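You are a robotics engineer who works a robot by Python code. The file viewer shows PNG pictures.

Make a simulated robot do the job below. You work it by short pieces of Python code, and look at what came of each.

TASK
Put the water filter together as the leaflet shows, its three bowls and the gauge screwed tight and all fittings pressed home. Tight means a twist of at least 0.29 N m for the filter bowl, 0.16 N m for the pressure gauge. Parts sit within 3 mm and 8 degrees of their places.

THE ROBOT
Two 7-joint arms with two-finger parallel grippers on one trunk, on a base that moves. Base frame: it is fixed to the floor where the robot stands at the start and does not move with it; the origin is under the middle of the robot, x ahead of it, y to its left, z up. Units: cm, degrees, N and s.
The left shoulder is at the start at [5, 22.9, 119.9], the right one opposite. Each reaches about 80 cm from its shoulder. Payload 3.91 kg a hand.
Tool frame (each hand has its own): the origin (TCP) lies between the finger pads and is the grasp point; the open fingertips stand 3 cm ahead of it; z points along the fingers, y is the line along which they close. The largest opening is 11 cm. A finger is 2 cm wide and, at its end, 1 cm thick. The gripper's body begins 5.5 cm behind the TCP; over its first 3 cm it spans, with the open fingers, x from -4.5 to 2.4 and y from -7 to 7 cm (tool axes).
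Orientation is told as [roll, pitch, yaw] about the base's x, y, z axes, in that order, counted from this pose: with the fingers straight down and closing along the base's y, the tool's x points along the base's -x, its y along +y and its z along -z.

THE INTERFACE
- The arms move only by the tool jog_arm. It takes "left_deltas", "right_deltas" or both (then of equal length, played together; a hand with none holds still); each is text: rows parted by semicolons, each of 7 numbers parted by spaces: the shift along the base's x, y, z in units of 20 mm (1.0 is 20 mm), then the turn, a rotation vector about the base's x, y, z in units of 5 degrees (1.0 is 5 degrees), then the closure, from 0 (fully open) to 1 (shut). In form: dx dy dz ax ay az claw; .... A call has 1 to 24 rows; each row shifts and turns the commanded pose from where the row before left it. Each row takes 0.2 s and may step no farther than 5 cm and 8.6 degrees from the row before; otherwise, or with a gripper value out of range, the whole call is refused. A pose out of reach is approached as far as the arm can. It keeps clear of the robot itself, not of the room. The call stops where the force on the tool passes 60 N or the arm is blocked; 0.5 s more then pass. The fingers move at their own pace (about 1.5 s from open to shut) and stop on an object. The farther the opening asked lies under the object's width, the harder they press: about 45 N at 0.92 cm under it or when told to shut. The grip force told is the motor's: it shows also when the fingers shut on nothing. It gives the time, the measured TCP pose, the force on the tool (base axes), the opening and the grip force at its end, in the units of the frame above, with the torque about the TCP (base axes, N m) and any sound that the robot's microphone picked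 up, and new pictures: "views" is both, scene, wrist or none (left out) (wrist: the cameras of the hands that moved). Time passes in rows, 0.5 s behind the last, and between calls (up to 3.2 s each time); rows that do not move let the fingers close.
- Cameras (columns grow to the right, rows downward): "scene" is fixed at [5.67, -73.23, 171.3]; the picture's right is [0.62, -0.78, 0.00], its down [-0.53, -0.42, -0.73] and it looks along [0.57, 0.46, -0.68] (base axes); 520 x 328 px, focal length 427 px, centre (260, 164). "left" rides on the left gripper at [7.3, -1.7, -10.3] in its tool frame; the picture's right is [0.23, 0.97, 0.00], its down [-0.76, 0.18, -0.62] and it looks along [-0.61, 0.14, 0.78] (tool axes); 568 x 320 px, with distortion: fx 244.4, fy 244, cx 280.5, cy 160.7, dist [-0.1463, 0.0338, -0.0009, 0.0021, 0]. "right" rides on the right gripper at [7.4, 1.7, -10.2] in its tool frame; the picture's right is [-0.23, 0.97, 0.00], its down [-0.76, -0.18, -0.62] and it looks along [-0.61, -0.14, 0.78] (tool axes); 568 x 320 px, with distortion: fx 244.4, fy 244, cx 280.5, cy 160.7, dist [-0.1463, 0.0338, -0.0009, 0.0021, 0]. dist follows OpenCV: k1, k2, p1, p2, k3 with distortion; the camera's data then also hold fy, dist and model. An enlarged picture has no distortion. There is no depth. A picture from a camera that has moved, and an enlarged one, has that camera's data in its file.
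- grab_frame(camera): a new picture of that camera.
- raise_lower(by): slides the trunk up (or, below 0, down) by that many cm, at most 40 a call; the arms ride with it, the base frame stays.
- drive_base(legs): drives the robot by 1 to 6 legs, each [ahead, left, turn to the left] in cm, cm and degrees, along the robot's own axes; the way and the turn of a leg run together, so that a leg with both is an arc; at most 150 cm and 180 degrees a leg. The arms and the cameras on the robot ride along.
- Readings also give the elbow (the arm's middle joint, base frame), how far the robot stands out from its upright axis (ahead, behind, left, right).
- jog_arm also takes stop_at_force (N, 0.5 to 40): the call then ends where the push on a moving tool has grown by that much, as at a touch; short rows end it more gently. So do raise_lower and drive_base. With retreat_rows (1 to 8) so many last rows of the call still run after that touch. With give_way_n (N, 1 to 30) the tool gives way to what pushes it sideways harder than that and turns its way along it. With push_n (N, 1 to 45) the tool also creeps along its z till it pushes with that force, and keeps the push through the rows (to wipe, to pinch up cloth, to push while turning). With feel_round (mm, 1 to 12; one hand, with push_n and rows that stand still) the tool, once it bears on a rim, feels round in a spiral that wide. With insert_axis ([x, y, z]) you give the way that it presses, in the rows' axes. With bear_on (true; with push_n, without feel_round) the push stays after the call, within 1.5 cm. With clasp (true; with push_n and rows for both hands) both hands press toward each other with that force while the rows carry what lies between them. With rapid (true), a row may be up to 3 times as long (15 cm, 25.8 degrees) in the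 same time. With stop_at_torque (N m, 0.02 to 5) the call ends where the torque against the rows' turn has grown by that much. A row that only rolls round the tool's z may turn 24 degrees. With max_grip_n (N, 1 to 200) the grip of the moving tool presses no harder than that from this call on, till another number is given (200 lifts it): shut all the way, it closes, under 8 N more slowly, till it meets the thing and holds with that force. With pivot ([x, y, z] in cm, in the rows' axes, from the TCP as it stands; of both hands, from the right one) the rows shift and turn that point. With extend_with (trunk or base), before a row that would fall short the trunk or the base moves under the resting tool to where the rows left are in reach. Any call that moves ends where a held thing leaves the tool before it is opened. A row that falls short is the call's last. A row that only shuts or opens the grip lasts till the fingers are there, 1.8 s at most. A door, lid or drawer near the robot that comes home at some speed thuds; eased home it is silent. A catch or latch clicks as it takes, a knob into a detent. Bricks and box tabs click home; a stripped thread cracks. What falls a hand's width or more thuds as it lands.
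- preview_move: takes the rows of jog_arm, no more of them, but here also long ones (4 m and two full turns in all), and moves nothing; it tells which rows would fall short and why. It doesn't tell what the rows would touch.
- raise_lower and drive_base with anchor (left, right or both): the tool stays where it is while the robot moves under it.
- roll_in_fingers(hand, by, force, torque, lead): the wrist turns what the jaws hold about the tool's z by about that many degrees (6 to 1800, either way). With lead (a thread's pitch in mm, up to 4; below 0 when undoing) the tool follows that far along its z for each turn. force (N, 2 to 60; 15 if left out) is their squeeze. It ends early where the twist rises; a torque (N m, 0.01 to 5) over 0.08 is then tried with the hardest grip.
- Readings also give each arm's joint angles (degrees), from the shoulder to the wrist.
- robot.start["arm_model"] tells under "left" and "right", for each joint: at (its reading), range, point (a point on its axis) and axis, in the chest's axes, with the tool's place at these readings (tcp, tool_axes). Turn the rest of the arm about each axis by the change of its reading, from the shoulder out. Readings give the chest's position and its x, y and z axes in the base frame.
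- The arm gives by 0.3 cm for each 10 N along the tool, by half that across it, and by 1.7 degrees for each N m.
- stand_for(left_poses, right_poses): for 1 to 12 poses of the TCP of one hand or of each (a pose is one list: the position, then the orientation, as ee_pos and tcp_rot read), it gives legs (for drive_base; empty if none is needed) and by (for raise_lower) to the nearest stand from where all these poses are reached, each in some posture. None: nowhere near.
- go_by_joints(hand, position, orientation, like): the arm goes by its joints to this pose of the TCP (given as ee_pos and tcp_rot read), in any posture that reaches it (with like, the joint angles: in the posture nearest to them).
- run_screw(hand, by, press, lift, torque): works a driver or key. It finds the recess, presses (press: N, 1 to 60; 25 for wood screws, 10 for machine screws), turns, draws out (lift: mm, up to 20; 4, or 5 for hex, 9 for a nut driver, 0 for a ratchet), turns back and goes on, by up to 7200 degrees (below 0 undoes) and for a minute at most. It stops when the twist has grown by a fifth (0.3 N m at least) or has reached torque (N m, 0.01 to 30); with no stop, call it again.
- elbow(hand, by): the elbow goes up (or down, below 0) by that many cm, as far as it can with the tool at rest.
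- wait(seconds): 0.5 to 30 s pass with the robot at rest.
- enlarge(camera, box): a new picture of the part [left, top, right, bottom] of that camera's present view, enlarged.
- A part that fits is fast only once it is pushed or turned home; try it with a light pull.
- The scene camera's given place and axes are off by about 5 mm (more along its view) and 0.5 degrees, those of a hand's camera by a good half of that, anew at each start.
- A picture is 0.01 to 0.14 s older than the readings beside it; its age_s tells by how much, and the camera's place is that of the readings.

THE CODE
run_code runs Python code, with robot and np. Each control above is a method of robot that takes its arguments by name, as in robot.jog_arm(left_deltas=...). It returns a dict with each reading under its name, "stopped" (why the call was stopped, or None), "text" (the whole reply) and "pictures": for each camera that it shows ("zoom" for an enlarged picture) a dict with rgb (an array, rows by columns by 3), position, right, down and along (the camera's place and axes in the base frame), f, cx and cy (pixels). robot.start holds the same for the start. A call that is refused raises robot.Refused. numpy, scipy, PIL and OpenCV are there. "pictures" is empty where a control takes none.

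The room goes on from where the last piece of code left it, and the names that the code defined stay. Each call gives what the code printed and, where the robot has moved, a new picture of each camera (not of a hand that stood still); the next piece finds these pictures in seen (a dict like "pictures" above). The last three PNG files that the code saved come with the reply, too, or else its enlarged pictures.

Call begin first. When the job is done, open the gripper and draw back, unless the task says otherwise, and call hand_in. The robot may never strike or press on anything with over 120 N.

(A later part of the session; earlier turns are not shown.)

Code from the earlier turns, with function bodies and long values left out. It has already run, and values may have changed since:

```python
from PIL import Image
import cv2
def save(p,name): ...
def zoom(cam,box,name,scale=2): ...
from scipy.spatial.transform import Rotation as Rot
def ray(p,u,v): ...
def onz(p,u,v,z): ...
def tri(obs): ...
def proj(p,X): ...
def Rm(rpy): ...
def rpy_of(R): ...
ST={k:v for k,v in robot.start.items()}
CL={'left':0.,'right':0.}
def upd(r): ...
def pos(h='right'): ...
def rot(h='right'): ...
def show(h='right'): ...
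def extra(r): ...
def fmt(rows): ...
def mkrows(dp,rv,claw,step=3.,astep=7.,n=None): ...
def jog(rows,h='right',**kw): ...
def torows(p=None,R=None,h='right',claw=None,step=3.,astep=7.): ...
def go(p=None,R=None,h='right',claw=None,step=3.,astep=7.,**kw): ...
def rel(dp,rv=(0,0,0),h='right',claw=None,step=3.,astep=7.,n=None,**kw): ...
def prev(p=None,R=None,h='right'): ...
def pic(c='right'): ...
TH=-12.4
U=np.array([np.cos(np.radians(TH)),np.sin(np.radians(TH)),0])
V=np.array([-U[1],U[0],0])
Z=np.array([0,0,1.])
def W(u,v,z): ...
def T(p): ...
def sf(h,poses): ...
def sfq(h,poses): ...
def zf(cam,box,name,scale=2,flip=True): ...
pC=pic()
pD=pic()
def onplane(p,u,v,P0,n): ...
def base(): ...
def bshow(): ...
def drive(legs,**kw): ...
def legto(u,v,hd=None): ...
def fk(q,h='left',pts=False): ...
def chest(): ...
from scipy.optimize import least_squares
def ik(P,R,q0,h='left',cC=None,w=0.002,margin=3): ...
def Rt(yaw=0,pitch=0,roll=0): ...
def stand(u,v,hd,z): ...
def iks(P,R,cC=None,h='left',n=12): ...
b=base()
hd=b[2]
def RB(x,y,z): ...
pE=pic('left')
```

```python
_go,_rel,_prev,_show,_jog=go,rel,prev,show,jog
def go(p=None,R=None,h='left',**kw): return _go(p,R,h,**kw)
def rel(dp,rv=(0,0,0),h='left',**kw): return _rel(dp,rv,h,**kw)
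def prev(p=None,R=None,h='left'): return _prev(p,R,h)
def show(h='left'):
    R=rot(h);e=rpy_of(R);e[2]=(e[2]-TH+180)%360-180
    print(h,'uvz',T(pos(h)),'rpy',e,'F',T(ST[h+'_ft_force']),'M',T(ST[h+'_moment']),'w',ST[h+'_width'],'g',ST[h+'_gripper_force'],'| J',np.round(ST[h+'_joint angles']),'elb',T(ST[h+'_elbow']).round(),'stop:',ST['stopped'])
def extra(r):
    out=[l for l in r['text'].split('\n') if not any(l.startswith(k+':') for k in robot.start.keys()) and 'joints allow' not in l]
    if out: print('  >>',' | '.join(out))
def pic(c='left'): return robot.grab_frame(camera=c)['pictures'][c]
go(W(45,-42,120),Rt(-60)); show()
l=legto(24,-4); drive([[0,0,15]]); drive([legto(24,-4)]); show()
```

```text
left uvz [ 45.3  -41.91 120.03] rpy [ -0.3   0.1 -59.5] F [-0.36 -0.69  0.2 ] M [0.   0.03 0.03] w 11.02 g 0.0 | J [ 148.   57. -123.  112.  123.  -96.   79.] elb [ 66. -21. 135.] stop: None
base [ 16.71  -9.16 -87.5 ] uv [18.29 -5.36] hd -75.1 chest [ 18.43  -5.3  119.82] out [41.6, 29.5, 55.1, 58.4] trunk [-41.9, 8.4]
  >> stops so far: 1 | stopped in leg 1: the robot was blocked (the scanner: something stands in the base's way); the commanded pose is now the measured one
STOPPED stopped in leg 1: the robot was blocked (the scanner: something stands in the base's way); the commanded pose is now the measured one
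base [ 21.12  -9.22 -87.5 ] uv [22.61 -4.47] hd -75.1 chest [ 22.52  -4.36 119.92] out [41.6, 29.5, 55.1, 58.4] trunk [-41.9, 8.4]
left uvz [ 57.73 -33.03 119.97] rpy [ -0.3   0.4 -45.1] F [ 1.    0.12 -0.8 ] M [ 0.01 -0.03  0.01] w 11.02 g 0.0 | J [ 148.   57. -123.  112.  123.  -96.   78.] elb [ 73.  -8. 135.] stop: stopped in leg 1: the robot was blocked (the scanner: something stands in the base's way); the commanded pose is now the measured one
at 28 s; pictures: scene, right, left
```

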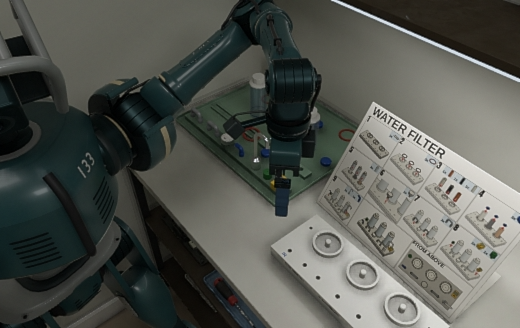

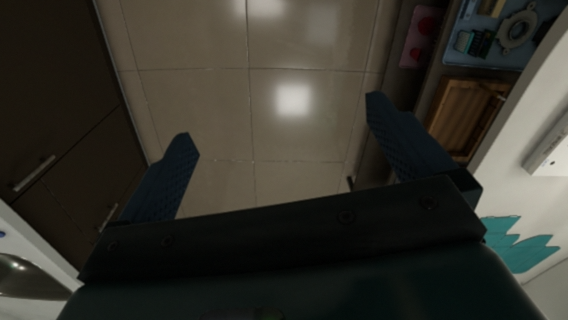

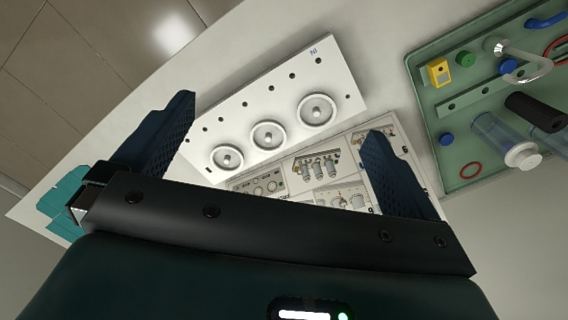

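```python
MASK=np.zeros((320,568),np.uint8)
for poly in [[(195,90),(178,90),(165,109),(151,110),(110,159),(96,161),(66,205),(75,227),(83,233),(13,320),(500,320),(477,273),(451,221),(441,219),(409,159),(399,157),(383,130),(369,129),(359,152),(381,211),(163,177),(195,118)]]:
    cv2.fillPoly(MASK,[np.array(poly,np.int32)],1)
MASK=cv2.dilate(MASK,np.ones((9,9),np.uint8))
def look(P,name=None,z=5,cam='left',p0=None,scale=1,flip=False):
    p0=pic(cam) if p0 is None else p0
    H,Wd=p0['rgb'].shape[:2];u,v=proj(p0,P)[0]
    w,h=Wd/z/2,H/z/2
    u=min(max(u,w),Wd-w);v=min(max(v,h),H-h)
    box=[int(round(u-w)),int(round(v-h)),int(round(u+w)),int(round(v+h))]
    if name: p=zf(cam,box,name,scale,flip)
    else: p=dict(robot.enlarge(camera=cam,box=box)['pictures']['zoom'])
    return p
prev(W(62,-42,106),Rt(0))
go(W(62,-42,106),Rt(0));show()
p=pic();Image.fromarray(p['rgb'][::-1,::-1]).resize((1704,960),Image.LANCZOS).save('a.png')
zM1=look(W(68,-40,90),'b.png',z=2.5,scale=2,flip=True)
```

```text
every row is in reach
  >> stops so far: 1
left uvz [ 61.81 -42.01 106.03] rpy [ 0.2 -0.1  0. ] F [ 0.04 -0.2   0.4 ] M [-0.   -0.03  0.01] w 11.02 g 0.1 | J [ 122.   52. -123.  100.  108.  -80.  116.] elb [ 73. -14. 130.] stop: None
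at 29 s; pictures: scene, left, a.png, b.png
```

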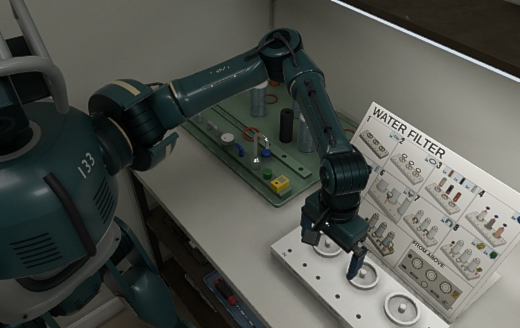

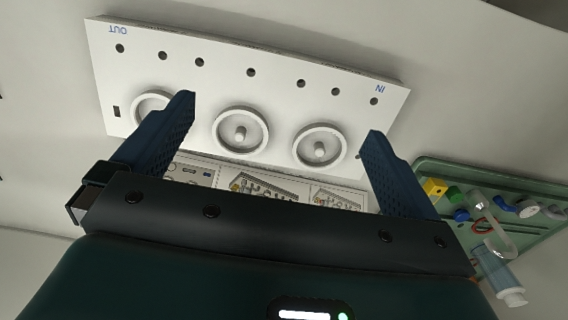

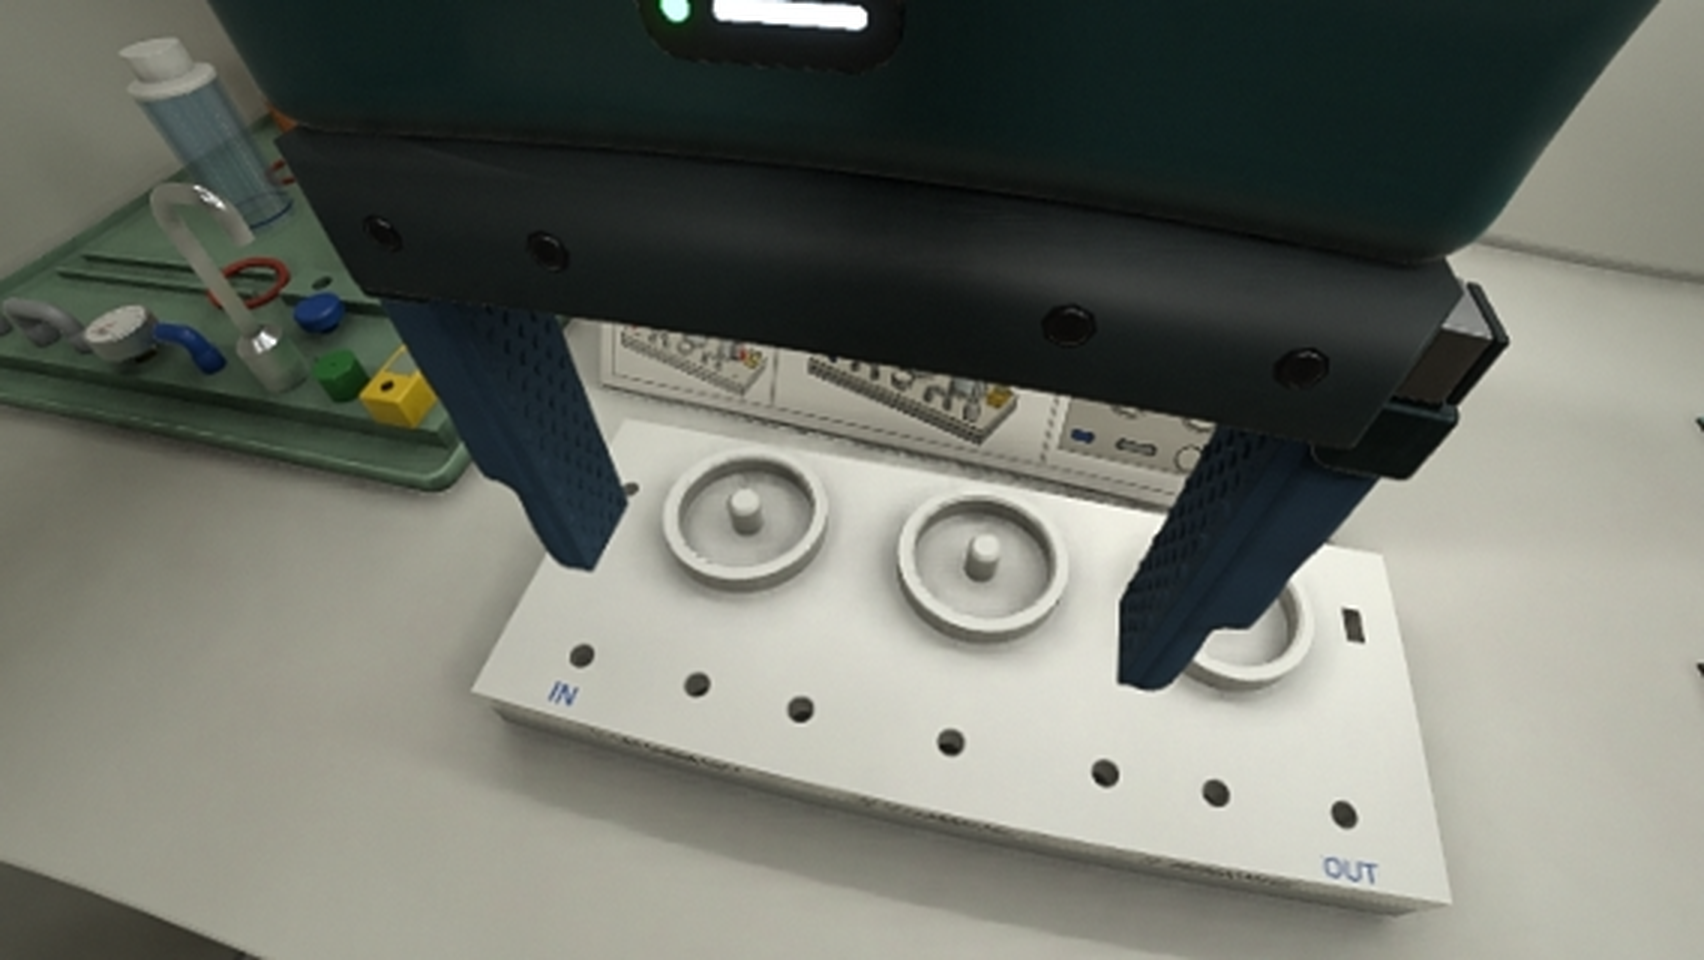

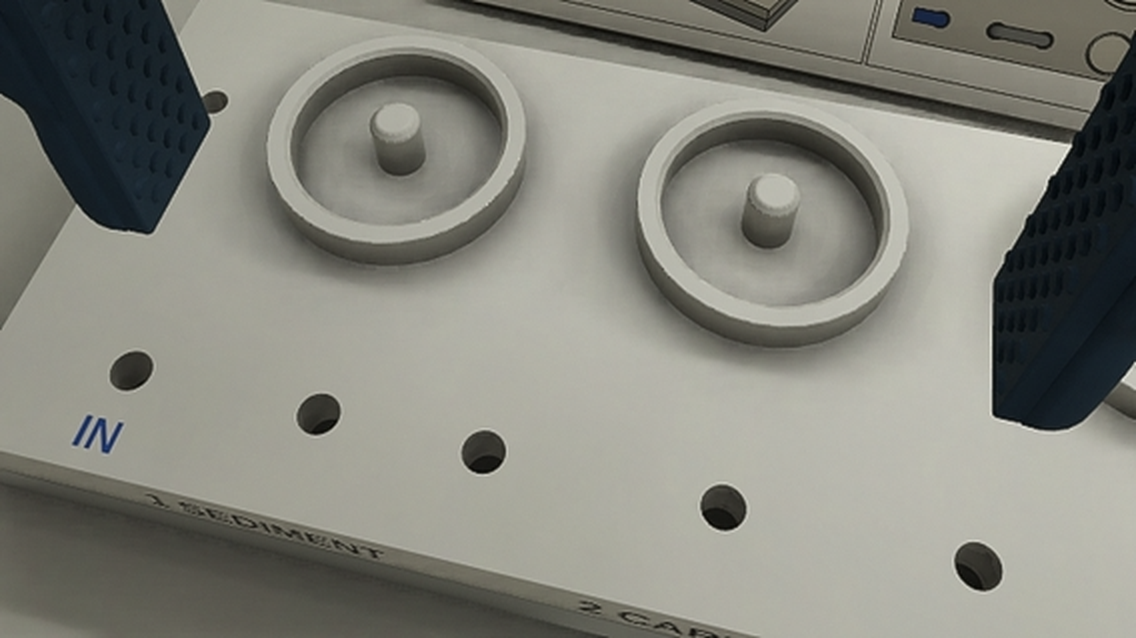

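```python
np.set_printoptions(precision=3)
HP=[onz(p,*uv,90.3) for uv in [(374,101),(335.5,91.5),(301,83),(251,72),(199,62),(162.5,55.5),(119.5,48),(358,157)]]
for h_ in HP: print(T(h_))
from scipy import ndimage as ndi
def rect(p,P,half=1.5,res=0.015,z=None):
    # top-down patch on plane z around P, axes U (rows up) and V (cols left)
    P=np.array(P,float).copy()
    if z is not None:P[2]=z
    n=int(2*half/res)+1;a=(np.arange(n)-(n-1)/2)*res
    X=P+(-a)[:,None,None]*U+(-a)[None,:,None]*V
    uv=proj(p,X.reshape(-1,3)).reshape(n,n,2).astype(np.float32)
    img=cv2.remap(p['rgb'],uv[...,0],uv[...,1],cv2.INTER_CUBIC,borderValue=(255,0,255))
    return img,X
def fitcirc(pts):
    pts=np.array(pts);A=np.c_[2*pts,np.ones(len(pts))];s=np.linalg.lstsq(A,(pts**2).sum(1),rcond=None)[0]
    c0=s[:2];r0=np.sqrt(s[2]+c0@c0)
    s=least_squares(lambda x:np.linalg.norm(pts-x[:2],axis=1)-x[2],np.r_[c0,r0],loss='soft_l1',f_scale=0.01)
    return s.x[:2],s.x[2],np.median(np.abs(s.fun))
def hole(p,P,half=1.4):
    img,X=rect(p,P,half);g=img.astype(float).mean(2);bg=np.percentile(g,70)
    lab,n=ndi.label(g<bg*0.78);best=None
    for i in range(1,n+1):
        m=lab==i;A=m.sum()*.015**2
        if 0.2<A<1.2 and not(m[0].any() or m[-1].any() or m[:,0].any() or m[:,-1].any()):
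            c=X[m].mean(0);d=np.linalg.norm(c-P)
            if best is None or d<best[0]:best=(d,ndi.binary_fill_holes(m))
    if best is None: return None
    m=best[1];cy,cx=ndi.center_of_mass(m);r0=np.sqrt(m.sum()/np.pi);pts=[]
    gs=ndi.gaussian_filter(g,1.0)
    for a in np.linspace(0,2*np.pi,72,endpoint=False):
        rs=np.arange(r0-9,r0+9,.25);pr=ndi.map_coordinates(gs,[cy+rs*np.sin(a),cx+rs*np.cos(a)],order=1)
        lo,hi=pr[:8].mean(),pr[-8:].mean();k=np.where(pr<(lo+hi)/2)[0]
        if len(k)==0 or hi-lo<15: continue
        rr_=rs[k[-1]];yy,xx=cy+rr_*np.sin(a),cx+rr_*np.cos(a)
        pts.append((X[0,0]-yy*.015*U-xx*.015*V)[:2])
    if len(pts)<40: return None
    c,r_,e=fitcirc(pts);return np.r_[c,X[0,0,2]],r_,e
CAL=[]
def survey(tag,pts=None):
    p0=pic();out=[]
    for i,P in enumerate(HP):
        d=(P-p0['position'])@p0['along']
        if d<3: continue
        x=(P-p0['position'])@p0['right']/d;y=(P-p0['position'])@p0['down']/d
        if abs(x)>1.0 or abs(y)>0.66: continue
        u,v=proj(p0,P)[0]
        if not(12<u<556 and 10<v<310) or MASK[max(0,int(v)-5):int(v)+6,int(u)-5:int(u)+6].any(): continue
        z=look(P,p0=p0);h_=hole(z,P)
        if h_ is None or h_[2]>0.02: continue
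        uv=proj(z,h_[0])[0];xy=np.array([(uv[0]-z['cx'])/z['f'],(uv[1]-z['cy'])/z['f']])
        CAL.append(dict(tag=tag,i=i,xy=xy,cp=np.array(z['position']),cR=np.array([z['right'],z['down'],z['along']]).T,tp=pos('left'),tR=rot('left'),r=h_[1]))
        out.append((i,T(h_[0])[:2].round(2).tolist(),round(h_[1],3)))
    print(tag,out)
survey(0)
z=look(HP[3]);print({a:(b if a!='rgb' else b.shape) for a,b in z.items()}); print(repr(z['right'][0]),repr(p['right'][0]),repr(p['dist'][0]))
```

```text
[ 63.632 -30.107  90.3  ]
[ 63.656 -34.973  90.3  ]
[ 63.621 -39.053  90.3  ]
[ 63.622 -44.64   90.3  ]
[ 63.661 -50.289  90.3  ]
[ 63.675 -54.285  90.3  ]
[ 63.645 -59.121  90.3  ]
[ 71.825 -28.531  90.3  ]
0 [(0, [63.67, -30.12], np.float64(0.51)), (1, [63.67, -34.98], np.float64(0.509)), (2, [63.67, -39.04], np.float64(0.508)), (3, [63.67, -44.65], np.float64(0.508)), (4, [63.66, -50.25], np.float64(0.507)), (5, [63.66, -54.3], np.float64(0.507)), (6, [63.66, -59.1], np.float64(0.505))]
{'position': array([ 43.88, -54.34, 116.39]), 'right': array([-0.014,  1.   ,  0.005]), 'down': array([0.78 , 0.007, 0.625]), 'along': array([ 0.625,  0.013, -0.781]), 'f': 1103.9, 'cx': 427.1, 'cy': 577.5, 'age_s': 0.034, 'rgb': (319, 568, 3)}
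np.float64(-0.0137) np.float64(-0.0137) np.float64(-0.1463)
at 29 s; pictures: 145_zoom.png, 146_zoom.png, 148_zoom.png
```

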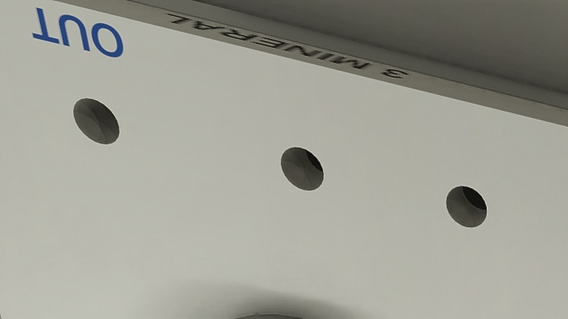

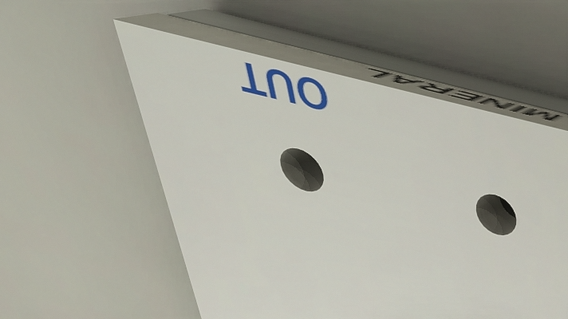

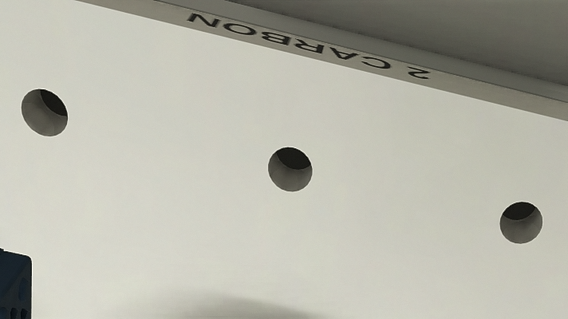

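```python
def settle(p=None,R=None,h='left',n=2,tol=0.06,atol=0.25,**kw):
    r=go(p,R,h,**kw)
    for i in range(n):
        ep=0 if p is None else np.linalg.norm(np.array(p)-pos(h))
        ea=0 if R is None else Rot.from_matrix(R@rot(h).T).magnitude()*57.3
        if r['stopped'] or (ep<tol and ea<atol): break
        r=go(p,R,h,**kw)
    return r
poses=[(64,-40,99,0,0),(64,-45,104,40,0),(66,-46,104,-45,0),(64,-40,104,-90,0),(66,-44,99,-90,0),(65,-44,104,-135,0),(65,-44,104,-178,0),(63,-38,99,-178,0),(65,-44,114,-120,0),(62,-42,106,-60,20)]
for k,(u,v,z_,yw,pt) in enumerate(poses):
    r=go(W(u,v,z_),Rt(yw,pt)); upd(robot.wait(0.5)); show()
    if r['stopped']: break
    survey(k+1)
Image.new('RGB',(8,8)).save('a.png')
```

```text
>> stops so far: 1
Traceback (most recent call last):
  File "code26", line 12, in <module>
    r=go(W(u,v,z_),Rt(yw,pt)); upd(robot.wait(0.5)); show()
                                   ~~~~~~~~~~^^^^^
TypeError: Robot.__getattr__.<locals>.call() takes 0 positional arguments but 1 was given
at 30 s; pictures: scene, left
```

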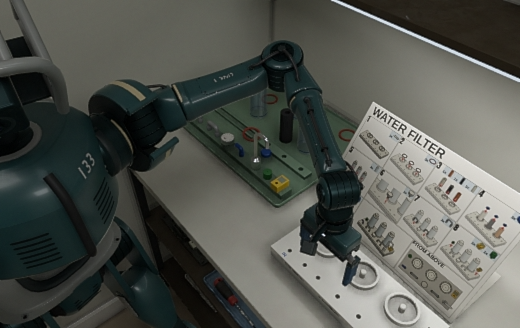

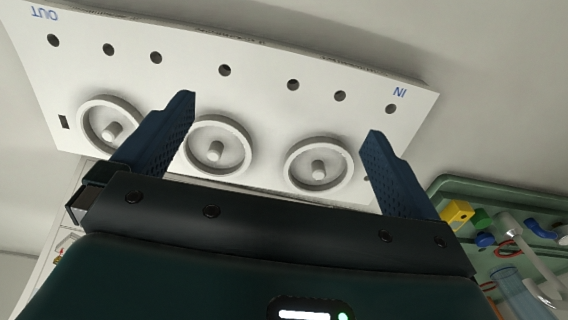

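```python
def wait(s=0.5): return upd(robot.wait(seconds=s))
def extra(r):
    out=[l for l in r['text'].split('\n') if not any(l.startswith(k+':') for k in robot.start.keys()) and 'joints allow' not in l and 'stops so far' not in l]
    if out: print('  >>',' | '.join(out))
for k,(u,v,z_,yw,pt) in enumerate(poses):
    r=go(W(u,v,z_),Rt(yw,pt)); wait(); show()
    if r['stopped']: break
    survey(k+1)
Image.new('RGB',(8,8)).save('a.png')
```

```text
left uvz [ 63.993 -40.002  99.   ] rpy [-0.2  0.1 -0.1] F [ 0.736 -0.555  0.6  ] M [-0.017 -0.014  0.01 ] w 11.02 g 0.0 | J [ 114.   58. -124.  104.   99.  -74.  116.] elb [ 75. -13. 126.] stop: None
1 [(0, [63.69, -30.27], np.float64(0.503)), (1, [63.69, -35.06], np.float64(0.502)), (2, [63.68, -39.07], np.float64(0.502)), (3, [63.68, -44.59], np.float64(0.5)), (4, [63.67, -50.09], np.float64(0.5)), (5, [63.67, -54.07], np.float64(0.498))]
left uvz [ 63.898 -44.835 103.95 ] rpy [ 0.2 -0.2 40.2] F [0.109 0.434 0.1  ] M [ 0.004 -0.02   0.02 ] w 11.02 g 0.1 | J [ 116.   50. -122.   92.  107.  -79.  151.] elb [ 73. -17. 128.] stop: None
2 [(1, [63.57, -35.4], np.float64(0.503)), (2, [63.58, -39.42], np.float64(0.503)), (3, [63.59, -44.98], np.float64(0.503)), (4, [63.6, -50.53], np.float64(0.502))]
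left uvz [ 66.17  -45.994 103.87 ] rpy [  0.1   0.  -45. ] F [ 1.139 -0.057  0.2  ] M [0.01  0.002 0.02 ] w 11.02 g 0.1 | J [ 110.   50. -114.   86.  103.  -83.   62.] elb [ 73. -17. 126.] stop: None
3 [(3, [64.01, -44.82], np.float64(0.502)), (4, [64.02, -50.33], np.float64(0.5)), (7, [72.05, -28.9], np.float64(0.411))]
left uvz [ 63.948 -39.94  104.07 ] rpy [ -0.1  -0.1 -89.7] F [-0.272 -0.162  0.1  ] M [-0.022  0.005 -0.03 ] w 11.02 g 0.0 | J [ 113.   60. -114.  104.  100.  -84.   26.] elb [ 75. -12. 126.] stop: None
4 [(1, [64.23, -35.18], np.float64(0.508)), (2, [64.23, -39.24], np.float64(0.508)), (3, [64.23, -44.82], np.float64(0.507)), (4, [64.22, -50.39], np.float64(0.505)), (5, [64.22, -54.43], np.float64(0.505))]
left uvz [ 66.203 -44.     99.06 ] rpy [ -0.2  -0.1 -90.2] F [-0.434  0.109  0.2  ] M [0.01  0.002 0.   ] w 11.02 g 0.1 | J [ 104.   54. -114.   91.   98.  -78.   19.] elb [ 74. -16. 124.] stop: None
5 [(2, [64.11, -39.35], np.float64(0.5)), (3, [64.11, -44.86], np.float64(0.5)), (4, [64.13, -50.36], np.float64(0.499)), (5, [64.14, -54.34], np.float64(0.499))]
left uvz [ 64.806 -44.072 103.99 ] rpy [   0.1    0.1 -134.9] F [0.445 0.303 0.5  ] M [0.01  0.002 0.01 ] w 11.02 g 0.0 | J [ 110.   53. -113.   92.  102.  -84.  -24.] elb [ 74. -16. 126.] stop: None
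6 [(2, [64.03, -39.58], np.float64(0.504)), (3, [64.04, -45.17], np.float64(0.506)), (4, [64.06, -50.76], np.float64(0.507)), (5, [64.06, -54.82], np.float64(0.508)), (6, [64.07, -59.65], np.float64(0.507))]
left uvz [ 64.917 -44.068 103.99 ] rpy [   0.1    0.  -178.1] F [-0.879 -0.193  0.3  ] M [ 0.016 -0.027  0.03 ] w 11.02 g 0.1 | J [ 108.   54. -109.   92.  100.  -85.  -67.] elb [ 74. -16. 125.] stop: None
7 [(1, [64.12, -35.76], np.float64(0.502)), (2, [64.12, -39.76], np.float64(0.502)), (3, [64.1, -45.31], np.float64(0.503)), (4, [64.09, -50.88], np.float64(0.505)), (5, [64.09, -54.92], np.float64(0.506)), (6, [64.08, -59.75], np.float64(0.507))]
left uvz [ 62.969 -38.138  99.01 ] rpy [   0.1    0.1 -178.2] F [-0.346  0.641  1.   ] M [-0.002  0.01  -0.03 ] w 11.02 g 0.1 | J [ 106.   63. -113.  109.   94.  -79.  -59.] elb [ 76. -11. 123.] stop: None
8 [(0, [64.1, -30.69], np.float64(0.499)), (1, [64.1, -35.45], np.float64(0.501)), (2, [64.11, -39.45], np.float64(0.502)), (3, [64.11, -45.0], np.float64(0.503)), (4, [64.11, -50.57], np.float64(0.505)), (5, [64.12, -54.61], np.float64(0.506)), (6, [64.12, -59.43], np.float64(0.506))]
left uvz [ 65.118 -43.911 114.06 ] rpy [  -0.2   -0.1 -120.1] F [ 0.021 -0.098 -0.2  ] M [-0.018  0.037 -0.01 ] w 11.02 g 0.1 | J [ 119.   52. -108.   88.  108.  -96.  -11.] elb [ 73. -15. 129.] stop: None
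9 [(2, [64.3, -39.48], np.float64(0.509)), (3, [64.32, -45.11], np.float64(0.509)), (4, [64.34, -50.74], np.float64(0.509)), (5, [64.35, -54.82], np.float64(0.509)), (6, [64.37, -59.67], np.float64(0.509))]
left uvz [ 61.897 -41.927 105.94 ] rpy [  0.3  20.2 -59.8] F [0.326 0.379 0.7  ] M [-0.036  0.023 -0.02 ] w 11.02 g 0.1 | J [ 111.   47. -116.   83.  120.  -96.   47.] elb [ 72. -18. 127.] stop: None
10 [(0, [64.07, -30.31], np.float64(0.509)), (1, [64.07, -35.15], np.float64(0.508)), (2, [64.07, -39.21], np.float64(0.507)), (3, [64.06, -44.81], np.float64(0.507)), (4, [64.06, -50.39], np.float64(0.506)), (7, [72.22, -28.74], np.float64(0.415))]
at 53 s; pictures: scene, left, a.png
```

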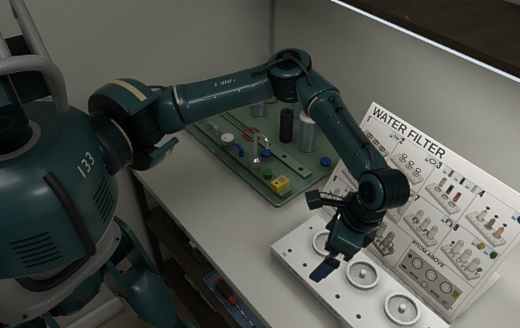

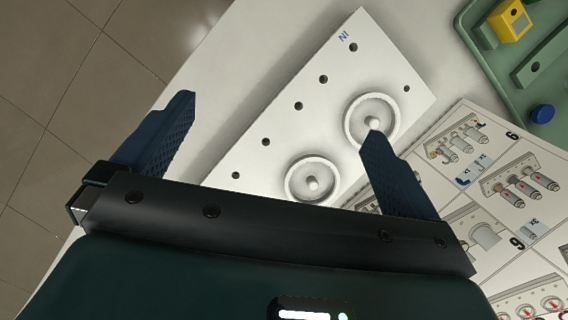

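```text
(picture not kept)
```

```python
def BA(CAL,sp=0.04,sa=0.1,useF=True):
    tags=sorted(set(c['tag'] for c in CAL));ti={t:i for i,t in enumerate(tags)};nP=len(HP)
    x0=np.r_[np.zeros(7),90.3,np.array(HP)[:,:2].ravel(),np.zeros(6*len(tags))]
    def f(x):
        dt,dr,fs,z=x[:3],x[3:6],x[6],x[7];P=x[8:8+2*nP].reshape(-1,2);N=x[8+2*nP:].reshape(-1,6)
        dR=Rot.from_rotvec(dr,degrees=True).as_matrix();NR=Rot.from_rotvec(N[:,3:],degrees=True).as_matrix();res=[]
        for c in CAL:
            k=ti[c['tag']];cR=NR[k]@c['cR']@dR;cp=c['tp']+N[k,:3]+NR[k]@(c['cp']+c['cR']@dt-c['tp'])
            X=cR.T@(np.r_[P[c['i']],z]-cp);res+=list((X[:2]/X[2]*(1+fs)-c['xy'])*20/0.01)
        return np.r_[res,(N[:,:3]/sp).ravel(),(N[:,3:]/sa).ravel(),dt/0.4,dr/0.5,fs/(0.01 if useF else 1e-6)]
    s=least_squares(f,x0);x=s.x;cov=np.linalg.inv(s.jac.T@s.jac);sd=np.sqrt(np.diag(cov))
    print('dt',x[:3],sd[:3],'dr',x[3:6],sd[3:6],'fs',x[6],sd[6],'z',x[7],sd[7],'rms px',np.sqrt(np.mean(s.fun[:2*len(CAL)]**2)),'cost',2*s.cost,len(s.fun)-len(x))
    P=np.c_[x[8:8+2*nP].reshape(-1,2),np.full(nP,x[7])]
    print(np.array([T(p_) for p_ in P]));print(x[8+2*nP:].reshape(-1,6))
    return x,P
x,P=BA(CAL); x2,P2=BA(CAL,useF=False)
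c=CAL[0];print(c['tR'].T@(c['cp']-c['tp']),c['tR'].T@c['cR']);c=CAL[-1];print(c['tR'].T@(c['cp']-c['tp']),c['tR'].T@c['cR'])
```

```text
dt [-0.1   -0.184 -0.191] [0.04  0.103 0.124] dr [-0.055 -0.571  0.254] [0.095 0.14  0.176] fs 0.003517309047606699 0.0032292601851435124 z 89.41506792809633 0.15882422641230398 rms px 0.2826160750598227 cost 53.18786131728397 99
[[ 63.966 -30.134  89.415]
 [ 63.927 -35.115  89.415]
 [ 63.891 -39.297  89.415]
 [ 63.843 -45.071  89.415]
 [ 63.796 -50.84   89.415]
 [ 63.761 -55.022  89.415]
 [ 63.72  -60.     89.415]
 [ 72.327 -28.632  89.415]]
[[ 0.019 -0.025 -0.074 -0.007 -0.027  0.008]
 [ 0.011 -0.026 -0.015 -0.025 -0.012  0.041]
 [-0.026  0.004  0.049  0.066  0.028 -0.001]
 [-0.032 -0.017  0.1    0.048  0.004  0.01 ]
 [-0.039  0.038 -0.05   0.075  0.059  0.077]
 [ 0.058  0.006  0.01  -0.025 -0.052 -0.044]
 [ 0.087 -0.006 -0.043  0.006 -0.147 -0.03 ]
 [-0.023  0.013  0.069  0.05   0.038  0.085]
 [-0.044 -0.003 -0.03   0.037  0.04  -0.047]
 [-0.043  0.006  0.004  0.003  0.118 -0.073]
 [ 0.032  0.011 -0.02  -0.001 -0.005 -0.051]]
dt [-0.095 -0.161 -0.147] [0.04  0.101 0.117] dr [-0.043 -0.579  0.238] [0.095 0.14  0.175] fs 3.3889308959328896e-10 9.999999567042516e-07 z 89.42577958396348 0.15838608464881992 rms px 0.2758787545266616 cost 54.37769745041086 99
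[[ 63.962 -30.122  89.426]
 [ 63.924 -35.109  89.426]
 [ 63.889 -39.295  89.426]
 [ 63.843 -45.075  89.426]
 [ 63.798 -50.85   89.426]
 [ 63.764 -55.039  89.426]
 [ 63.725 -60.023  89.426]
 [ 72.332 -28.613  89.426]]
[[ 0.024 -0.023 -0.081 -0.012 -0.032  0.001]
 [ 0.005 -0.025 -0.015 -0.03  -0.004  0.032]
 [-0.026  0.     0.054  0.062  0.028 -0.016]
 [-0.031 -0.02   0.104  0.048 -0.001  0.024]
 [-0.04   0.039 -0.047  0.082  0.059  0.094]
 [ 0.06   0.014  0.017 -0.019 -0.052 -0.022]
 [ 0.087 -0.009 -0.041  0.006 -0.147 -0.041]
 [-0.025  0.011  0.064  0.045  0.041  0.08 ]
 [-0.04   0.003 -0.03   0.035  0.037 -0.054]
 [-0.046 -0.004  0.006 -0.019  0.125 -0.076]
 [ 0.031  0.013 -0.031  0.005 -0.    -0.045]]
[  7.269  -1.607 -10.378] [[ 0.228 -0.762 -0.606]
 [ 0.974  0.177  0.144]
 [-0.002 -0.623  0.782]]
[  7.312  -1.643 -10.275] [[ 0.227 -0.761 -0.607]
 [ 0.974  0.177  0.142]
 [-0.    -0.624  0.782]]
at 53 s; pictures: none, as the robot has not moved
```

```python
def grip(c,h='left',n=1,**kw): return jog([[0,0,0,0,0,0,c]]*n,h,**kw)
def jog(rows,h='left',**kw): return _jog(rows,h,**kw)
go(W(63.9,-42.2,97),Rt(0),claw=1.0); grip(1.0,max_grip_n=10); settle(W(63.9,-42.2,94.3),Rt(0)); show()
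r=rel([0,0,-3],n=24,stop_at_force=2); show()
wait(1); show()
zt=look(W(63.9,-42.2,90.5),'a.png',z=6,cam='scene',scale=2)
zt2=look(W(63.9,-42.2,90.5),'b.png',z=3,scale=2,flip=True)
```

```text
>> left_mean force: [0.06, 0.14, 0.44] | right_mean force: [0.33, 0.12, 0.14]
left uvz [ 63.992 -42.326  94.32 ] rpy [ 0.2 -0.2 -0.3] F [-0.693  0.359 -0.6  ] M [ 0.024 -0.015  0.   ] w 0.0 g 33.3 | J [ 106.   53. -124.   97.   97.  -68.  115.] elb [ 74. -16. 124.] stop: None
  >> stopped in row 17 (left hand): the force on the tool changed by as much as was asked; the commanded pose now lies on the row's line, as far along as the tool got
STOPPED: stopped in row 17 (left hand): the force on the tool changed by as much as was asked; the commanded pose now lies on the row's line, as far along as the tool got
left uvz [ 64.016 -42.249  92.59 ] rpy [-0.  -0.1 -0.1] F [-0.389  0.836  0.6  ] M [0.015 0.024 0.   ] w 0.0 g 33.4 | J [ 102.   53. -122.   96.   95.  -67.  115.] elb [ 74. -16. 123.] stop: stopped in row 17 (left hand): the force on the tool changed by as much as was asked; the commanded pose now lies on the row's line, as far along as the tool got
left uvz [ 64.018 -42.259  92.59 ] rpy [-0.  -0.2 -0.1] F [-0.172  0.781  0.2  ] M [ 0.012 -0.008  0.03 ] w 0.0 g 33.4 | J [ 102.   53. -122.   96.   95.  -67.  115.] elb [ 74. -16. 123.] stop: None
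at 62 s; pictures: scene, left, a.png, b.png
```

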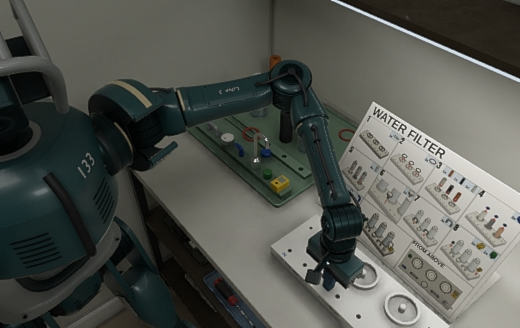

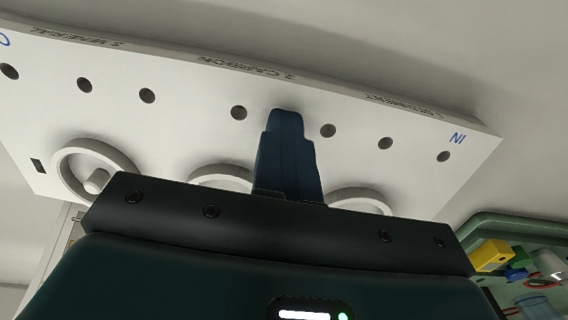

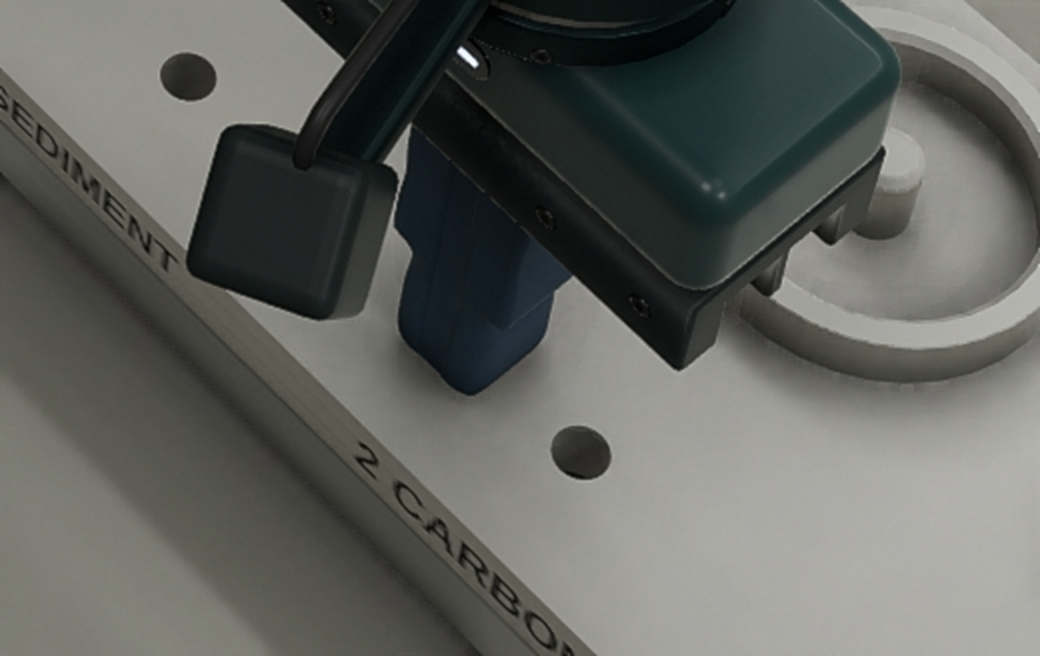

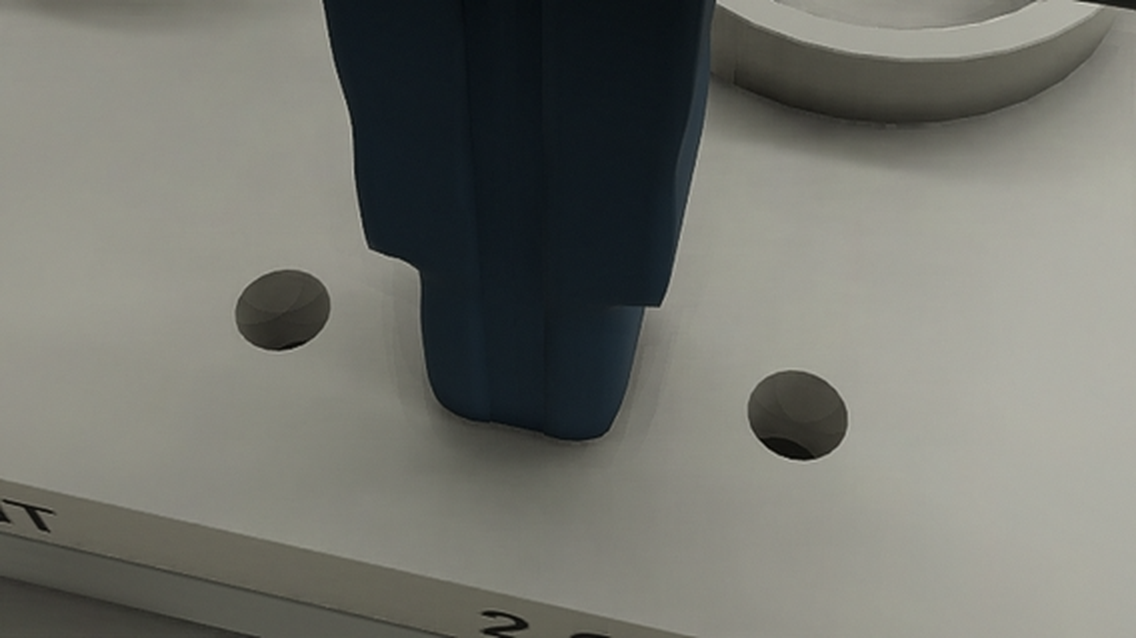

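```python
def extra(r):
    out=[l for l in r['text'].split('\n') if not any(l.startswith(k+':') for k in robot.start.keys()) and 'joints allow' not in l and 'stops so far' not in l and 'mean force' not in l]
    if out: print('  >>',' | '.join(out))
def mf(h='left'): return T(ST[h+'_mean force'])
def step(dp,h='left',rv=(0,0,0),hold=3,**kw):
    rows=mkrows(dp,rv,CL[h])+[[0,0,0,0,0,0,CL[h]]]*hold
    return jog(rows,h,**kw)
for i in range(6):
    r=step([0,0,-0.05]);print(T(pos('left')),mf(),ST['left_joint angles'])
    if mf()[2]>6: break
survey('touch')
for i in range(3):
    r=step([0,0,0.1]);print(T(pos('left')),mf())
rel([0,0,5]);show()
Image.new('RGB',(8,8)).save('a.png')
```

```text
[ 64.018 -42.259  92.59 ] [0.43  0.791 2.19 ] [102.3, 53.1, -122.3, 96.3, 95.3, -67.1, 115.1]
[ 64.018 -42.259  92.59 ] [0.31  0.826 2.72 ] [102.3, 53.1, -122.3, 96.3, 95.3, -67.1, 115.1]
[ 64.025 -42.247  92.59 ] [-0.607 -1.802  2.2  ] [102.3, 53.3, -122.3, 96.4, 95.3, -67.1, 115.0]
[ 64.025 -42.247  92.59 ] [ 0.322 -0.625  5.11 ] [102.3, 53.2, -122.2, 96.3, 95.3, -67.1, 115.0]
[ 64.025 -42.247  92.59 ] [0.17  0.017 6.89 ] [102.2, 53.2, -122.2, 96.2, 95.3, -67.1, 115.0]
touch [(0, [63.36, -30.8], np.float64(0.488)), (2, [63.35, -39.33], np.float64(0.488)), (3, [63.35, -44.68], np.float64(0.485)), (4, [63.34, -49.98], np.float64(0.482)), (5, [63.34, -53.81], np.float64(0.48))]
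[ 64.025 -42.247  92.59 ] [ 0.156 -0.15   4.89 ]
[ 64.025 -42.247  92.59 ] [-0.557 -0.911  2.87 ]
[ 64.031 -42.225  92.59 ] [-0.512 -0.512  0.47 ]
left uvz [ 63.908 -42.037  97.7  ] rpy [-0.  -0.2 -0.1] F [ 0.596 -0.381  0.7  ] M [ 0.022 -0.005  0.04 ] w 0.0 g 33.6 | J [ 107.   55. -119.   99.   98.  -74.  115.] elb [ 74. -15. 125.] stop: None
at 70 s; pictures: scene, left, a.png
```

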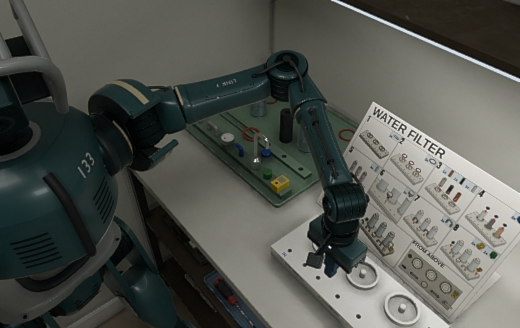

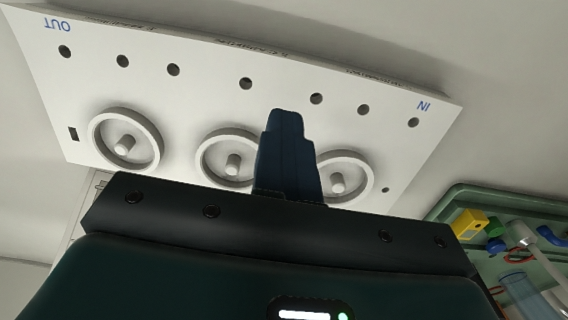

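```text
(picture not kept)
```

```python
seenT=set();D=[]
for c in CAL:
    if c['tag'] in seenT: continue
    seenT.add(c['tag']);D.append(np.r_[c['tR'].T@(c['cp']-c['tp']),Rot.from_matrix((c['tR'].T@c['cR'])@(CAL[0]['tR'].T@CAL[0]['cR']).T).as_rotvec(degrees=True)])
D=np.array(D);print(D);print(D.mean(0),D.std(0))
CAMT=D[:,:3].mean(0);CAMR=Rot.from_rotvec(D[:,3:].mean(0),degrees=True).as_matrix()@(CAL[0]['tR'].T@CAL[0]['cR'])
for c in CAL: c['tag']=str(c['tag'])
def BA(CAL,sp=0.04,sa=0.08,useF=False,z0=89.55,sz=0.06):
    tags=sorted(set(c['tag'] for c in CAL));ti={t:i for i,t in enumerate(tags)};nP=len(HP)
    x0=np.r_[np.zeros(7),z0,np.array(HP)[:,:2].ravel(),np.zeros(6*len(tags))]
    def f(x):
        dt,dr,fs,z=x[:3],x[3:6],x[6],x[7];P=x[8:8+2*nP].reshape(-1,2);N=x[8+2*nP:].reshape(-1,6)
        dR=Rot.from_rotvec(dr,degrees=True).as_matrix();NR=Rot.from_rotvec(N[:,3:],degrees=True).as_matrix();res=[]
        for c in CAL:
            k=ti[c['tag']];cR=NR[k]@c['cR']@dR;cp=c['tp']+N[k,:3]+NR[k]@(c['cp']+c['cR']@dt-c['tp'])
            X=cR.T@(np.r_[P[c['i']],z]-cp);res+=list((X[:2]/X[2]*(1+fs)-c['xy'])*20/0.005)
        return np.r_[res,(N[:,:3]/sp).ravel(),(N[:,3:]/sa).ravel(),dt/0.3,dr/0.4,fs/(0.01 if useF else 1e-6),(z-z0)/sz]
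    s=least_squares(f,x0);x=s.x;cov=np.linalg.inv(s.jac.T@s.jac);sd=np.sqrt(np.diag(cov))
    print('dt',x[:3],sd[:3],'dr',x[3:6],sd[3:6],'fs',x[6],sd[6],'z',x[7],sd[7],'rms',np.sqrt(np.mean(s.fun[:2*len(CAL)]**2)),'cost',2*s.cost,len(s.fun)-len(x))
    P=np.c_[x[8:8+2*nP].reshape(-1,2),np.full(nP,x[7])]
    print(np.array([T(p_) for p_ in P]));print(tags);print(x[8+2*nP:].reshape(-1,6))
    return x,P
x,P=BA(CAL)
```

```text
[[  7.269  -1.607 -10.378  -0.      0.      0.   ]
 [  7.327  -1.626 -10.312   0.125   0.043   0.065]
 [  7.337  -1.64  -10.191   0.158  -0.035   0.032]
 [  7.282  -1.735 -10.163   0.041  -0.066   0.047]
 [  7.32   -1.52  -10.36    0.123   0.018   0.218]
 [  7.244  -1.792 -10.246   0.047  -0.079   0.068]
 [  7.221  -1.668 -10.42    0.061  -0.098   0.069]
 [  7.408  -1.609 -10.193   0.031   0.074   0.257]
 [  7.476  -1.774 -10.45    0.134  -0.009  -0.005]
 [  7.358  -1.681 -10.217   0.125  -0.124  -0.062]
 [  7.312  -1.643 -10.275   0.11   -0.081   0.065]
 [  7.461  -1.562 -10.173   0.122   0.05    0.13 ]]
[  7.335  -1.655 -10.282   0.09   -0.026   0.074] [0.077 0.078 0.096 0.049 0.062 0.087]
dt [-0.103 -0.057 -0.294] [0.033 0.046 0.063] dr [-0.008 -0.556  0.177] [0.065 0.121 0.153] fs 1.0622779248875604e-10 9.999999071185507e-07 z 89.50835798624469 0.05472972407038747 rms 0.2789337938353231 cost 89.78200831143519 110
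[[ 63.937 -30.083  89.508]
 [ 63.904 -35.084  89.508]
 [ 63.876 -39.283  89.508]
 [ 63.837 -45.083  89.508]
 [ 63.798 -50.877  89.508]
 [ 63.77  -55.075  89.508]
 [ 63.737 -60.072  89.508]
 [ 72.337 -28.546  89.508]]
['0', '1', '10', '2', '3', '4', '5', '6', '7', '8', '9', 'touch']
[[ 0.018 -0.022 -0.098  0.026 -0.018  0.013]
 [-0.008 -0.014 -0.045  0.011 -0.     0.049]
 [ 0.011  0.052 -0.025  0.045  0.021 -0.029]
 [-0.045 -0.002  0.067  0.065  0.031 -0.016]
 [-0.028 -0.01   0.127  0.02   0.008  0.019]
 [-0.045  0.059 -0.071  0.036  0.051  0.118]
 [ 0.07   0.016  0.    -0.005 -0.043 -0.019]
 [ 0.099 -0.019 -0.055  0.002 -0.109 -0.048]
 [-0.034 -0.007  0.061  0.069  0.021  0.078]
 [-0.053  0.014 -0.059  0.022  0.036 -0.049]
 [-0.055 -0.012  0.022 -0.037  0.101 -0.081]
 [ 0.071 -0.056  0.094 -0.048 -0.006 -0.05 ]]
at 70 s; pictures: none, as the robot has not moved
```

```python
DT,DR=x[:3].copy(),Rot.from_rotvec(x[3:6],degrees=True).as_matrix()
HP=[p_.copy() for p_ in P]
mv=(HP[0]-HP[6]);mv/=np.linalg.norm(mv);mu=np.array([mv[1],-mv[0],0]);M0=HP[3].copy();M0[2]=89.52
MY=np.degrees(np.arctan2(mu[1],mu[0]))-TH;print('manifold yaw',MY)
def Mw(a,b,z=0): return M0+a*mu+b*mv+z*Z
def Mt(P): d=np.array(P)-M0;return np.array([d@mu,d@mv,d[2]])
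print(Mt(HP[7]))
def fixl(p,avg=True):
    p=dict(p);cR=np.array([p['right'],p['down'],p['along']]).T;cp=np.array(p['position'],float)
    if avg:
        cp2=pos('left')+rot('left')@CAMT;cR2=rot('left')@CAMR
        if np.linalg.norm(cp2-cp)<0.5:
            cp=(cp+cp2)/2;cR=Rot.from_rotvec(Rot.from_matrix(cR2@cR.T).as_rotvec()/2).as_matrix()@cR
    p['position']=cp+cR@DT;cR=cR@DR;p['right'],p['down'],p['along']=cR.T
    p['tp']=cp-(cR@DR.T@CAMR.T)@CAMT;p['tR']=cR@DR.T@CAMR.T
    return p
SDT,SDR=np.zeros(3),np.eye(3)
def fixs(p):
    p=dict(p);cR=np.array([p['right'],p['down'],p['along']]).T
    p['position']=np.array(p['position'])+cR@SDT;p['right'],p['down'],p['along']=(cR@SDR).T;return p
def fixc(p,cam): return fixl(p) if cam=='left' else fixs(p) if cam=='scene' else dict(p)
def pic(c='left'): return fixc(robot.grab_frame(camera=c)['pictures'][c],c)
def post(p,scale=2,flip=False):
    p=dict(p)
    if flip:
        a=p['rgb'];h,w=a.shape[:2];p['rgb']=a[::-1,::-1].copy();p['right']=-np.array(p['right']);p['down']=-np.array(p['down']);p['cx']=w-1-p['cx'];p['cy']=h-1-p['cy']
    if scale!=1:
        im=Image.fromarray(p['rgb']);im=im.resize((int(im.width*scale),int(im.height*scale)),Image.LANCZOS)
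        p['rgb']=np.array(im);p['f']*=scale;p['cx']=(p['cx']+.5)*scale-.5;p['cy']=(p['cy']+.5)*scale-.5
        if 'fy' in p:p['fy']*=scale
    return p
def look(P,name=None,z=4,cam='left',p0=None,scale=2,flip=None):
    p0=pic(cam) if p0 is None else p0
    H,Wd=p0['rgb'].shape[:2];u,v=proj(p0,P)[0];w,h=Wd/z/2,H/z/2
    u=min(max(u,w),Wd-w);v=min(max(v,h),H-h)
    p=fixc(robot.enlarge(camera=cam,box=[int(round(u-w)),int(round(v-h)),int(round(u+w)),int(round(v+h))])['pictures']['zoom'],cam)
    p=post(p,scale,cam!='scene' if flip is None else flip)
    if name: Image.fromarray(p['rgb']).save(name)
    return p
def circ(C,r,n=72,ax=None):
    a=np.linspace(0,2*np.pi,n+1);e1,e2=(U,V) if ax is None else (ax[:,0],ax[:,1])
    return np.array(C)+r*(np.cos(a)[:,None]*e1+np.sin(a)[:,None]*e2)
def draw(p,curves,name,cols=None,gain=1.0):
    im=np.clip(p['rgb']*gain,0,255).astype(np.uint8).copy();cs=[(255,0,0),(0,200,0),(0,80,255),(255,160,0),(255,0,255),(0,220,220)]
    for i,c in enumerate(curves):
        uv=proj(p,c);col=cs[i%6] if cols is None else cols[i]
        if len(uv)==1: cv2.drawMarker(im,tuple(int(round(t)) for t in uv[0]),col,cv2.MARKER_CROSS,14,1)
        else: cv2.polylines(im,[np.round(uv*16).astype(np.int32)],False,col,1,cv2.LINE_AA,4)
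    Image.fromarray(im).save(name)
grip(0.0)
go(Mw(7,0,10),Rt(0,25));wait();show()
zA=look(Mw(8,0,1),'a.png',z=2.5)
go(Mw(2,0,6),Rt(0,-10));wait();show()
zB=look(Mw(8,0,1),'b.png',z=3)
```

```text
manifold yaw -0.3821000790863369
[ 8.39  16.593 -0.012]
left uvz [ 71.072 -45.469  99.47 ] rpy [-0.1 25.1 -0.2] F [0.152 0.238 0.5  ] M [-0.02  -0.004 -0.03 ] w 11.02 g 0.1 | J [  97.   54. -110.   65.  125.  -83.   80.] elb [ 74. -16. 122.] stop: None
left uvz [ 65.827 -45.086  95.6  ] rpy [ -0.2 -10.1   0. ] F [-0.01  0.51 -0.3 ] M [-0.025 -0.026 -0.02 ] w 11.02 g 0.0 | J [ 107.   47. -125.   92.   92.  -72.  118.] elb [ 72. -19. 125.] stop: None
at 76 s; pictures: scene, left, a.png, b.png
```

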